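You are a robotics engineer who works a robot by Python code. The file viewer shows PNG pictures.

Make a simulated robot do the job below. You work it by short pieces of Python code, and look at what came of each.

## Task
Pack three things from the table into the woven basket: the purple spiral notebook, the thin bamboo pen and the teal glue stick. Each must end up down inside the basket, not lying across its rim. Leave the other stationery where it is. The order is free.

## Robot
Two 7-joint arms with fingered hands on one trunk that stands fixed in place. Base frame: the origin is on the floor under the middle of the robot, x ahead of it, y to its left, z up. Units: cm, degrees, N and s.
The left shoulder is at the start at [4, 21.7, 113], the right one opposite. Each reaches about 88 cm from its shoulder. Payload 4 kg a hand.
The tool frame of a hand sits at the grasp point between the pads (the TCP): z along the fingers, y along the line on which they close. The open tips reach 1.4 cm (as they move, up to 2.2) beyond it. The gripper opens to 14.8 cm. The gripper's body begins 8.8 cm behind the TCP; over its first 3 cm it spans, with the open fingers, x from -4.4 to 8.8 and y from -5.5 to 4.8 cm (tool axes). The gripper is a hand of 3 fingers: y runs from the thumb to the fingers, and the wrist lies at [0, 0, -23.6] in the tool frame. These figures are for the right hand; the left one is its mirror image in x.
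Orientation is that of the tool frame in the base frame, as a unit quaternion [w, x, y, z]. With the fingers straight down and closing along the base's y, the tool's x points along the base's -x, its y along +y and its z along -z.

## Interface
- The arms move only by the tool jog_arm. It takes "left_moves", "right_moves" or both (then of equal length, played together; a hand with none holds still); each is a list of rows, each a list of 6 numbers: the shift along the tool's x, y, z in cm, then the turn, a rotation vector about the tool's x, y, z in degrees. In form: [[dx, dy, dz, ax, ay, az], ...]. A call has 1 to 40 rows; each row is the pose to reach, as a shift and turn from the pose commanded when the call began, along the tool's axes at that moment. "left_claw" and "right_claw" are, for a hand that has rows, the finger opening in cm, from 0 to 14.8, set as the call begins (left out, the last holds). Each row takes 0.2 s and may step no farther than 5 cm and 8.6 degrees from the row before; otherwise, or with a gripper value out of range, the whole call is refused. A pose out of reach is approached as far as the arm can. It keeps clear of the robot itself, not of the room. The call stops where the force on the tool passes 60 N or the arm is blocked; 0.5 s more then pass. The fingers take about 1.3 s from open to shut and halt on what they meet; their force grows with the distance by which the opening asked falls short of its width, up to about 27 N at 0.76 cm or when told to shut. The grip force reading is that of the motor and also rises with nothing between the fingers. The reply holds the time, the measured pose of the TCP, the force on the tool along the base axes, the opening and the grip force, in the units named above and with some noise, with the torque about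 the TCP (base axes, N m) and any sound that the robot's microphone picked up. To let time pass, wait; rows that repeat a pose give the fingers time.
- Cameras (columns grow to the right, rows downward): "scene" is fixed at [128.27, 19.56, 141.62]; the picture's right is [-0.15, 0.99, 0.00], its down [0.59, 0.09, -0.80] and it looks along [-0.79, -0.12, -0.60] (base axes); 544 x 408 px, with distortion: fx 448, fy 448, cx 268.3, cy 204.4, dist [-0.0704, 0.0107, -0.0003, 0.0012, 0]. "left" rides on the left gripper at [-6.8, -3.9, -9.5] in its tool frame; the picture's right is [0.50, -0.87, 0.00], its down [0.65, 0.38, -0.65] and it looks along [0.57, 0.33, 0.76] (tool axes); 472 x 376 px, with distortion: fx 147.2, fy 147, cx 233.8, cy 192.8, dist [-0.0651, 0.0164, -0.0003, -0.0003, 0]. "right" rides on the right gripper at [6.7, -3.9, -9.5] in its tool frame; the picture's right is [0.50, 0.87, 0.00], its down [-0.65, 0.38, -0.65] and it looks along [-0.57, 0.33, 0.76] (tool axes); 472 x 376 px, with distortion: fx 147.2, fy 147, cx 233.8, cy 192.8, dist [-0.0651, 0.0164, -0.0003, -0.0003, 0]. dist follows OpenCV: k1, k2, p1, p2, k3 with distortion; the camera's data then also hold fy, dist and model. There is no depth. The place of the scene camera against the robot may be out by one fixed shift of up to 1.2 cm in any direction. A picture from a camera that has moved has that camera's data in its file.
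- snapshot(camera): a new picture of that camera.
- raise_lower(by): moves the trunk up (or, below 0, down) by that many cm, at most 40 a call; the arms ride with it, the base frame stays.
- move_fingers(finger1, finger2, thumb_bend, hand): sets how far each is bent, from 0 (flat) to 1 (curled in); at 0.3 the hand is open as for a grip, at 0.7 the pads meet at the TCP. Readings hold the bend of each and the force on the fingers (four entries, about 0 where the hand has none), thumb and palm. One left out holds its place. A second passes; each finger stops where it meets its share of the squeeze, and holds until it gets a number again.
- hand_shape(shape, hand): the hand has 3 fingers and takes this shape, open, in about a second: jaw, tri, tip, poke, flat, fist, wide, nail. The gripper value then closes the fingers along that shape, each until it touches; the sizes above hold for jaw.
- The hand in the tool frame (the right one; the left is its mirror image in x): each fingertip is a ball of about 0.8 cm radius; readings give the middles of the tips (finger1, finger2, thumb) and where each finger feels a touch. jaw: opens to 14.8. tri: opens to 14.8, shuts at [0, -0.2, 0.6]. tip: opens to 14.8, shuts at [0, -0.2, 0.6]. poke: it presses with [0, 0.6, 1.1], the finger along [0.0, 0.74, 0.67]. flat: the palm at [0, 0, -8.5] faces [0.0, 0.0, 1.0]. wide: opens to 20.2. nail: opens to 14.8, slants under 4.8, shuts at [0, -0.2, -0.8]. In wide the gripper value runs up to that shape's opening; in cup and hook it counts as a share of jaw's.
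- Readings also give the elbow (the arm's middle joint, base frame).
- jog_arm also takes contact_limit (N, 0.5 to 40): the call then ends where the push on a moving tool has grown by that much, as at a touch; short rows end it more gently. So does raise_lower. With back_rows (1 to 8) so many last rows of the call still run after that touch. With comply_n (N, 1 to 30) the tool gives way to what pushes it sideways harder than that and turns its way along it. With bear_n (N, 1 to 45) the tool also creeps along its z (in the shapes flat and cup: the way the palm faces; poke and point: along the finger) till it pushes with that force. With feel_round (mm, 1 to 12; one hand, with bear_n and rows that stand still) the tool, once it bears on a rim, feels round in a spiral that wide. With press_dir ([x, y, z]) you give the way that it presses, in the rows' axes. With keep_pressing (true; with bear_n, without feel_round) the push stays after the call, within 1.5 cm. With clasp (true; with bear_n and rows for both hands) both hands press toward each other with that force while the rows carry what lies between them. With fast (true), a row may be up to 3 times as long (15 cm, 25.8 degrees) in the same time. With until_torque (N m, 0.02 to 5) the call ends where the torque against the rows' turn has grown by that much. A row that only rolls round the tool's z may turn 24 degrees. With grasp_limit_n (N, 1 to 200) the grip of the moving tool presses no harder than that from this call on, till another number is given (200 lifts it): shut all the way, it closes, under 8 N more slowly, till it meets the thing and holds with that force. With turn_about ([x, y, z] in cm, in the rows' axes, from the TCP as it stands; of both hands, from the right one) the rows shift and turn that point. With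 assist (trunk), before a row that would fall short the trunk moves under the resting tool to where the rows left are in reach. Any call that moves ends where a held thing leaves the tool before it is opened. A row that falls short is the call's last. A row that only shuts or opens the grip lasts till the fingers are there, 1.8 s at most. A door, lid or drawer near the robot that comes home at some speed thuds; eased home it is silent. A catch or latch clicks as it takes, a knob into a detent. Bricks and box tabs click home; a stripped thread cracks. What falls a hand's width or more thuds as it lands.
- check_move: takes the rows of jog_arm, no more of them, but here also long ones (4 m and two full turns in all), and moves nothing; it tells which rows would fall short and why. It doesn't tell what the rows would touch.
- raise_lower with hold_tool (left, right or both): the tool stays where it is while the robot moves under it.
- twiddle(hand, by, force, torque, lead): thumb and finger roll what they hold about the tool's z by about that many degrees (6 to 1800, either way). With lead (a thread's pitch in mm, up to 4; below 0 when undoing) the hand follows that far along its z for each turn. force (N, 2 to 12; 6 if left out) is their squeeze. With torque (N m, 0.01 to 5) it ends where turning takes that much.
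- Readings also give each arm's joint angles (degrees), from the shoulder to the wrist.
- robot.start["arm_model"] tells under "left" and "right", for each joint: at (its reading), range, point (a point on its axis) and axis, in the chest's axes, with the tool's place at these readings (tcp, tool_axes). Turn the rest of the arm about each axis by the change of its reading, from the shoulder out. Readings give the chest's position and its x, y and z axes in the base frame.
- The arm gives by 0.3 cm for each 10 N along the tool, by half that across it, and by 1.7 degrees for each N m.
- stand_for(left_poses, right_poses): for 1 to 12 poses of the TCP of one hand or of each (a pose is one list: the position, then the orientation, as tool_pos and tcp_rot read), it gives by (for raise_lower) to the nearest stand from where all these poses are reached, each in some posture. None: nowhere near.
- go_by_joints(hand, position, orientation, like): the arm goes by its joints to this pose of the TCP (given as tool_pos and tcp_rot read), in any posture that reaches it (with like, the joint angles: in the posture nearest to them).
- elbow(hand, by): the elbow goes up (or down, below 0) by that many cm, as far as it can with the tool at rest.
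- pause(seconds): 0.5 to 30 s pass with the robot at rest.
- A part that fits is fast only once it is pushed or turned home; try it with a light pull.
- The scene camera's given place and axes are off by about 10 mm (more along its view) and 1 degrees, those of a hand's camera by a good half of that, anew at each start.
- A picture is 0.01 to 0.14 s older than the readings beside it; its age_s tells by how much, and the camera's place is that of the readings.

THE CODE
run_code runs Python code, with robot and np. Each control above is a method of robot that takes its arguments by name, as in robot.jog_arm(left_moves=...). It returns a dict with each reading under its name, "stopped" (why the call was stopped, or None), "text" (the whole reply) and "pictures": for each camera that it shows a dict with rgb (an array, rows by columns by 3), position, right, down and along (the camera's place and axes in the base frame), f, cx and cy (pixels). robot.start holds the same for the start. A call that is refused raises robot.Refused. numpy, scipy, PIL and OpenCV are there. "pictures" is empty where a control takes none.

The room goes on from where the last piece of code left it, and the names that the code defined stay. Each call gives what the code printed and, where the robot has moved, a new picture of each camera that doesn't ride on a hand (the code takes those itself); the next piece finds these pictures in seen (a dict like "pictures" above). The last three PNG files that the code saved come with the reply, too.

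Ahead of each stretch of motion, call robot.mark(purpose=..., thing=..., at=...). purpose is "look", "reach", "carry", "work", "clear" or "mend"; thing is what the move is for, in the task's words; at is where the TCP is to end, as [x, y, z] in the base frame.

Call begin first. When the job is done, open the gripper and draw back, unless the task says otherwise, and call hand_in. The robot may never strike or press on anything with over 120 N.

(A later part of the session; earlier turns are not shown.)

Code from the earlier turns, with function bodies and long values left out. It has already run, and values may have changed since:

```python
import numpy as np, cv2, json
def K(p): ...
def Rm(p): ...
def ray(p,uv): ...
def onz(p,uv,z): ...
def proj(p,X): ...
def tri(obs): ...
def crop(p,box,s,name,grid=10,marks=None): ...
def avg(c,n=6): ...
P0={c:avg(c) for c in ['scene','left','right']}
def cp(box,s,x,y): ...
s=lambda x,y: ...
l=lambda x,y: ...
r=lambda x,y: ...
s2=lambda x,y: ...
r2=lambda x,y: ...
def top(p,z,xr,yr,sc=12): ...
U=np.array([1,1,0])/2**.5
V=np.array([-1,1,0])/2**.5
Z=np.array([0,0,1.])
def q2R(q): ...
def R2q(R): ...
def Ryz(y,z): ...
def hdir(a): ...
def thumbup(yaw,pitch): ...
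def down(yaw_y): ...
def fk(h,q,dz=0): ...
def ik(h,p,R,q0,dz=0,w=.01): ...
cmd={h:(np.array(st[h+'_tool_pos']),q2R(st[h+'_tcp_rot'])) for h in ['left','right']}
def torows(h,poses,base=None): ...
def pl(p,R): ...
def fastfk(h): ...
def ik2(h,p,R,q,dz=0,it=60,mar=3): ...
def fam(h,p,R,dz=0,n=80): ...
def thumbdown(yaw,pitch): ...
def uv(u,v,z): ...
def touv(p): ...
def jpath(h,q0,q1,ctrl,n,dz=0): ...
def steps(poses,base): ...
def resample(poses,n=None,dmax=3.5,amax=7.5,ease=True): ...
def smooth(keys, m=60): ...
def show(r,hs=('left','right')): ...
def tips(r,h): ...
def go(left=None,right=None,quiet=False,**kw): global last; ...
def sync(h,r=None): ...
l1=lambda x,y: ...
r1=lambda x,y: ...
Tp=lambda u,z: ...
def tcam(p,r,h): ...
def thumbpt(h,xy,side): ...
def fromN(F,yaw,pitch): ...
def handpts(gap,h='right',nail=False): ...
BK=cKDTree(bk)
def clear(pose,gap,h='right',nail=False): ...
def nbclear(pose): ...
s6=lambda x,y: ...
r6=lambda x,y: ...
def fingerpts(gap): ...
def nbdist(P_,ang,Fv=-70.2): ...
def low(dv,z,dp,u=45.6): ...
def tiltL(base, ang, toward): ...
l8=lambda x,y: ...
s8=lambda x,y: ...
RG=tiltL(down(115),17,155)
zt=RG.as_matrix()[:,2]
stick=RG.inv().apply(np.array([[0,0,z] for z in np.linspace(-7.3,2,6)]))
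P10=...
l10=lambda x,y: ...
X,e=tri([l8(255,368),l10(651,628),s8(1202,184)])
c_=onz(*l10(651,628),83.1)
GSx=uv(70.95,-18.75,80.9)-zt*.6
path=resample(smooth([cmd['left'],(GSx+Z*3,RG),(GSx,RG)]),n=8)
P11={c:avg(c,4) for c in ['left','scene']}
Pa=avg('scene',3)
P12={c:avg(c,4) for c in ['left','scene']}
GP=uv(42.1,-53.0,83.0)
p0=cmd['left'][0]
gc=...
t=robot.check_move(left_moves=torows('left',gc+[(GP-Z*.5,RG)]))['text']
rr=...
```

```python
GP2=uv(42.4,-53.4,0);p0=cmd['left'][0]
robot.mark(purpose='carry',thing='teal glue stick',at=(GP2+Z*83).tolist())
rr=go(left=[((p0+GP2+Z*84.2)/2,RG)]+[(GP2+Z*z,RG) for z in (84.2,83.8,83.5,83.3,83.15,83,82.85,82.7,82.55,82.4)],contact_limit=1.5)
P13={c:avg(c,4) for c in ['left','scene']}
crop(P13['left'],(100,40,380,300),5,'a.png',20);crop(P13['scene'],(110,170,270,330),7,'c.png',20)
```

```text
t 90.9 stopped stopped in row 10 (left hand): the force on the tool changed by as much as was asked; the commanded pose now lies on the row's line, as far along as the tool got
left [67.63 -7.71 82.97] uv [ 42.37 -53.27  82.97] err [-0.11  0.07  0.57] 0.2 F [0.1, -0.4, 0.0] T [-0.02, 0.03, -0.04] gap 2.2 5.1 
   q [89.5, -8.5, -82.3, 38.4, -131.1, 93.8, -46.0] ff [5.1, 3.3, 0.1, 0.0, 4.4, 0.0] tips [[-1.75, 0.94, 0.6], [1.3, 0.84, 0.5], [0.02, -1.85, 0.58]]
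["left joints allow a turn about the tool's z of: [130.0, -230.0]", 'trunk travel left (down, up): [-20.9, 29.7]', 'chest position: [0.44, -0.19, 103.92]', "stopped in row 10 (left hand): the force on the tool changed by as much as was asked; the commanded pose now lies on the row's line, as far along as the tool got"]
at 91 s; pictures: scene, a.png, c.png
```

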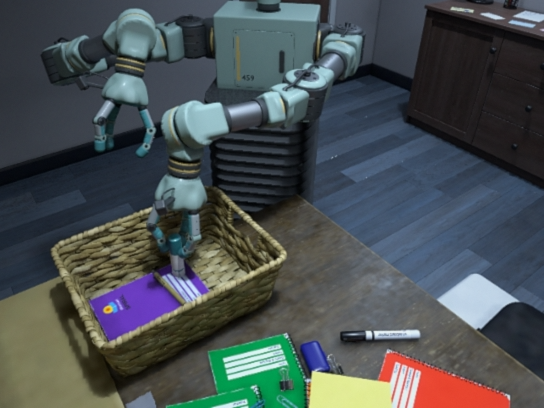

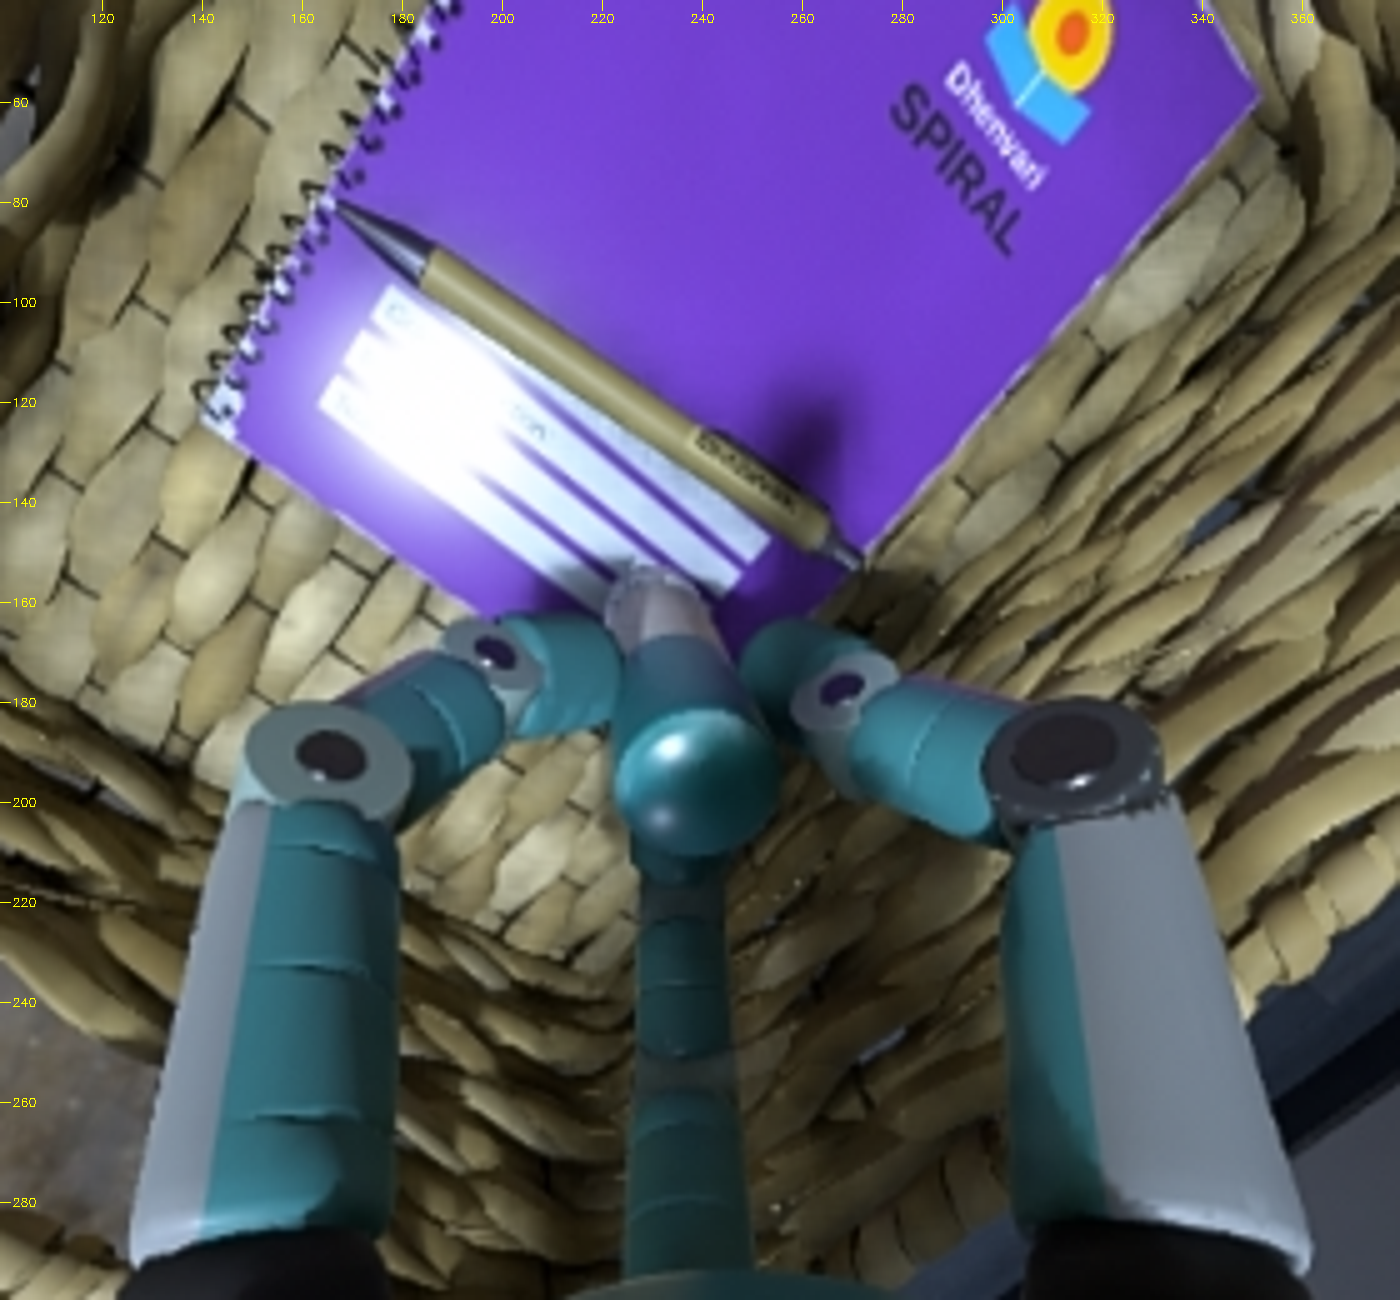

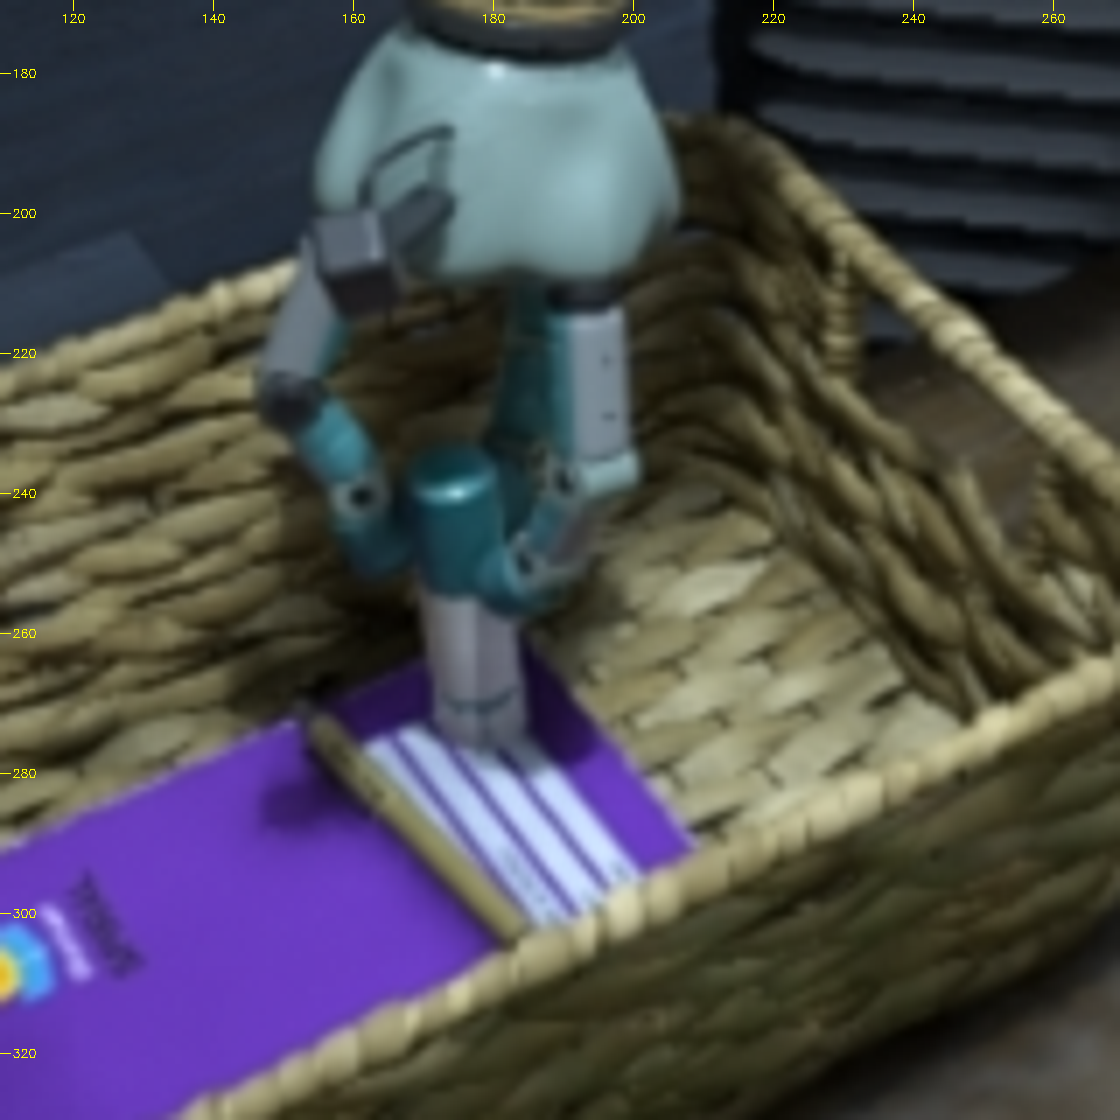

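```python
sync('left');p0,R0=cmd['left']
LH=(np.array([50,22,100.]),down(115))
up=[(p0+Z*d,R0) for d in (.4,1.1,2.1,3.3,4.6)]
back=smooth([up[-1],(p0+Z*11+V*1,R0),(p0+Z*18+V*10+np.array([-3,0,0]),R0),LH])
back=resample(back,dmax=3)
print(min(clear(ps,6.5,'left') for ps in [cmd['left']]+up+back))
t=robot.check_move(left_moves=torows('left',up+back))['text'];print(t)
if 'short' not in t:
    robot.mark(purpose='clear',thing='teal glue stick',at=LH[0].tolist())
    rr=go(left=[cmd['left']]*4,left_claw=6.5)
    if rr['left_finger_force']<1 and rr['left_finger_gap']>5:
        rr=go(left=up+back)
    P14={c:avg(c,5) for c in ['left','scene','right']}
    crop(P14['scene'],(0,120,544,408),3,'a.png',0);crop(P0['scene'],(0,120,544,408),3,'b.png',0);crop(P14['right'],(0,0,472,376),3,'c.png',0)
```

```text
2.237334970822486
every row is in reach
left fingertips at the last pose, as now bent (base frame): [[51.2, 23.6, 99.1], [48.5, 22.1, 99.2], [50.8, 20.2, 99.2]]
t 92.8 stopped None
left [67.63 -7.74 82.95] uv [ 42.35 -53.29  82.95] err [ 0.   -0.03 -0.02] 0.0 F [-0.3, 0.7, -0.1] T [-0.01, 0.02, -0.02] gap 6.47 0.0 
   q [89.5, -8.5, -82.3, 38.3, -131.1, 93.7, -46.0] ff [0.1, 0.0, 0.0, 0.0, 0.0, 0.0] tips [[-3.47, 2.02, 0.59], [3.49, 1.99, 0.55], [0.04, -4.05, 0.57]]
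["left joints allow a turn about the tool's z of: [130.0, -230.0]", 'trunk travel left (down, up): [-20.9, 29.7]', 'chest position: [0.44, -0.19, 103.92]']
t 98.3 stopped None
left [50.04 22.05 99.74] uv [ 50.98 -19.79  99.74] err [ 0.04  0.05 -0.26] 0.4 F [0.7, -0.2, -0.5] T [-0.01, 0.03, 0.0] gap 6.47 0.0 
   q [113.0, 39.2, -89.4, 91.9, -118.8, 130.6, -57.1] ff [0.0, 0.0, 0.1, 0.1, 0.0, 0.0] tips [[-3.47, 2.02, 0.59], [3.49, 1.99, 0.55], [0.04, -4.05, 0.57]]
["left joints allow a turn about the tool's z of: [120.0, -250.0]", 'trunk travel left (down, up): [-20.9, 29.7]', 'chest position: [0.42, -0.07, 103.98]']
at 98 s; pictures: scene, a.png, b.png, c.png
```

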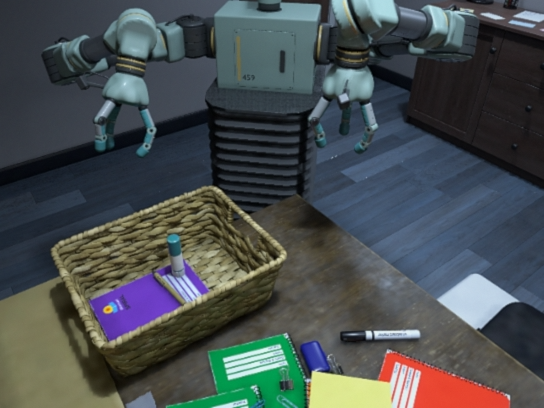

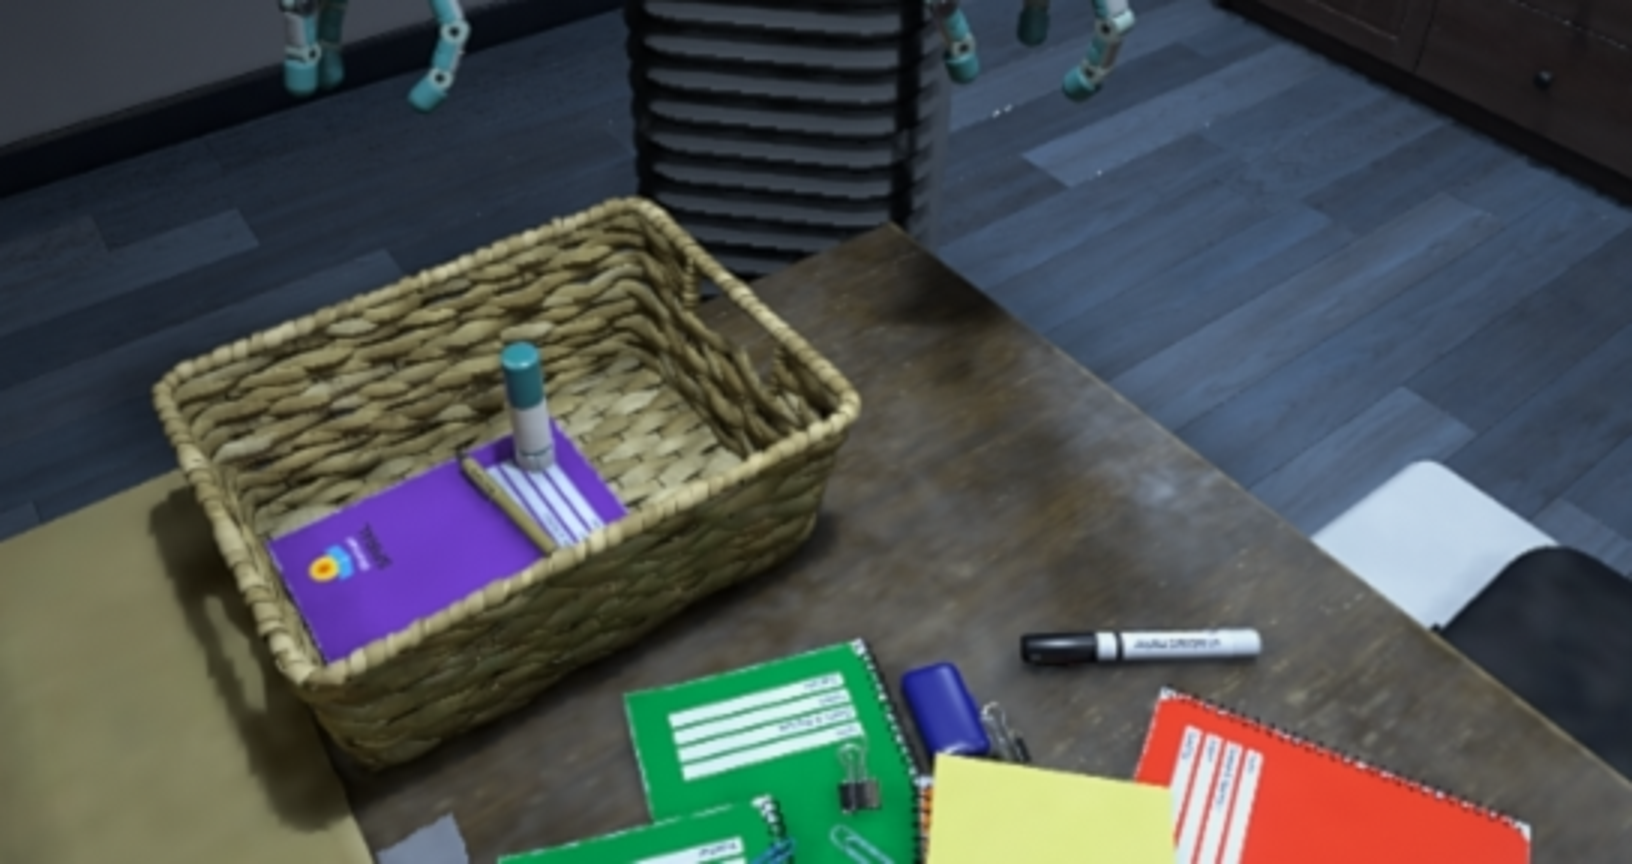

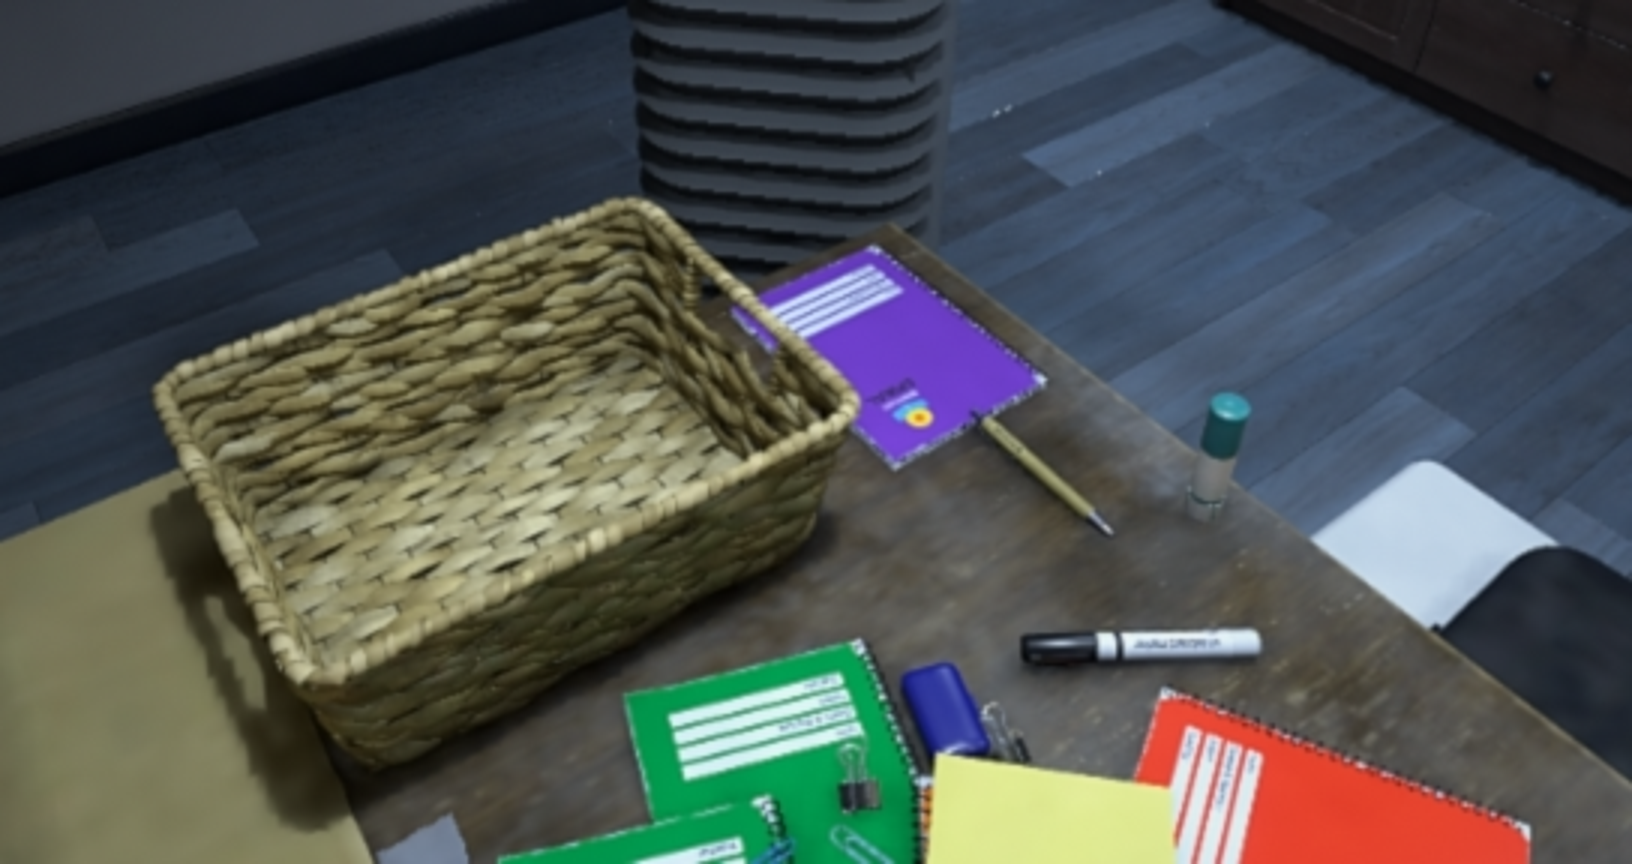

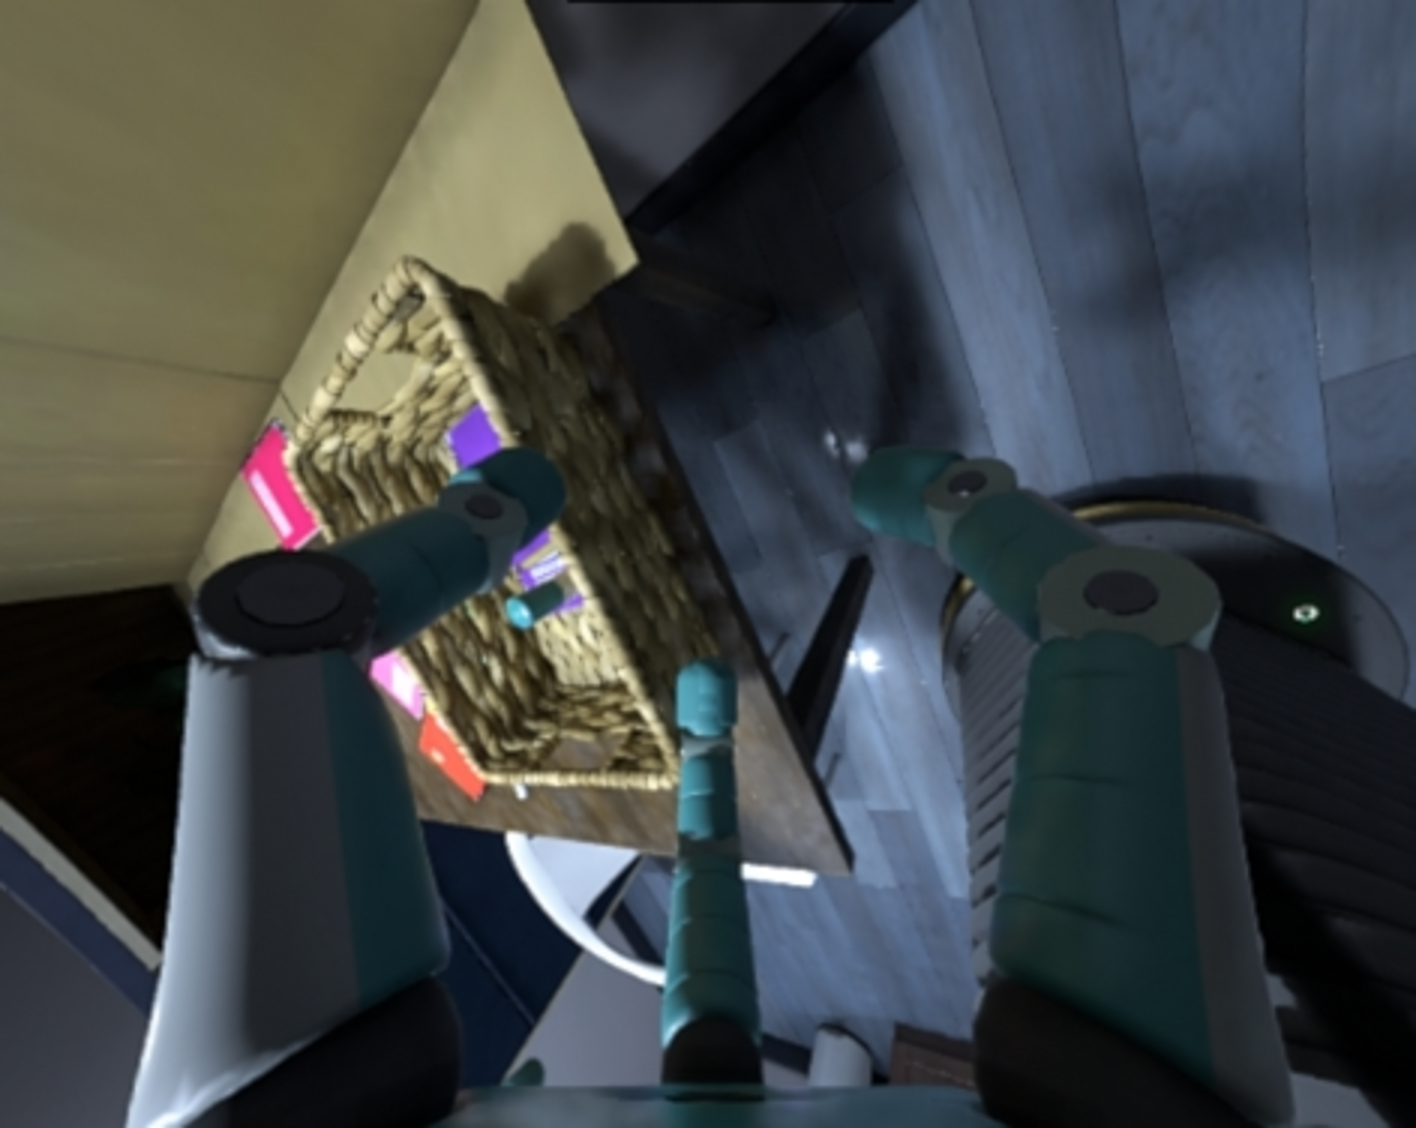

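Request:
hand_in()

```text
Handed in.
```

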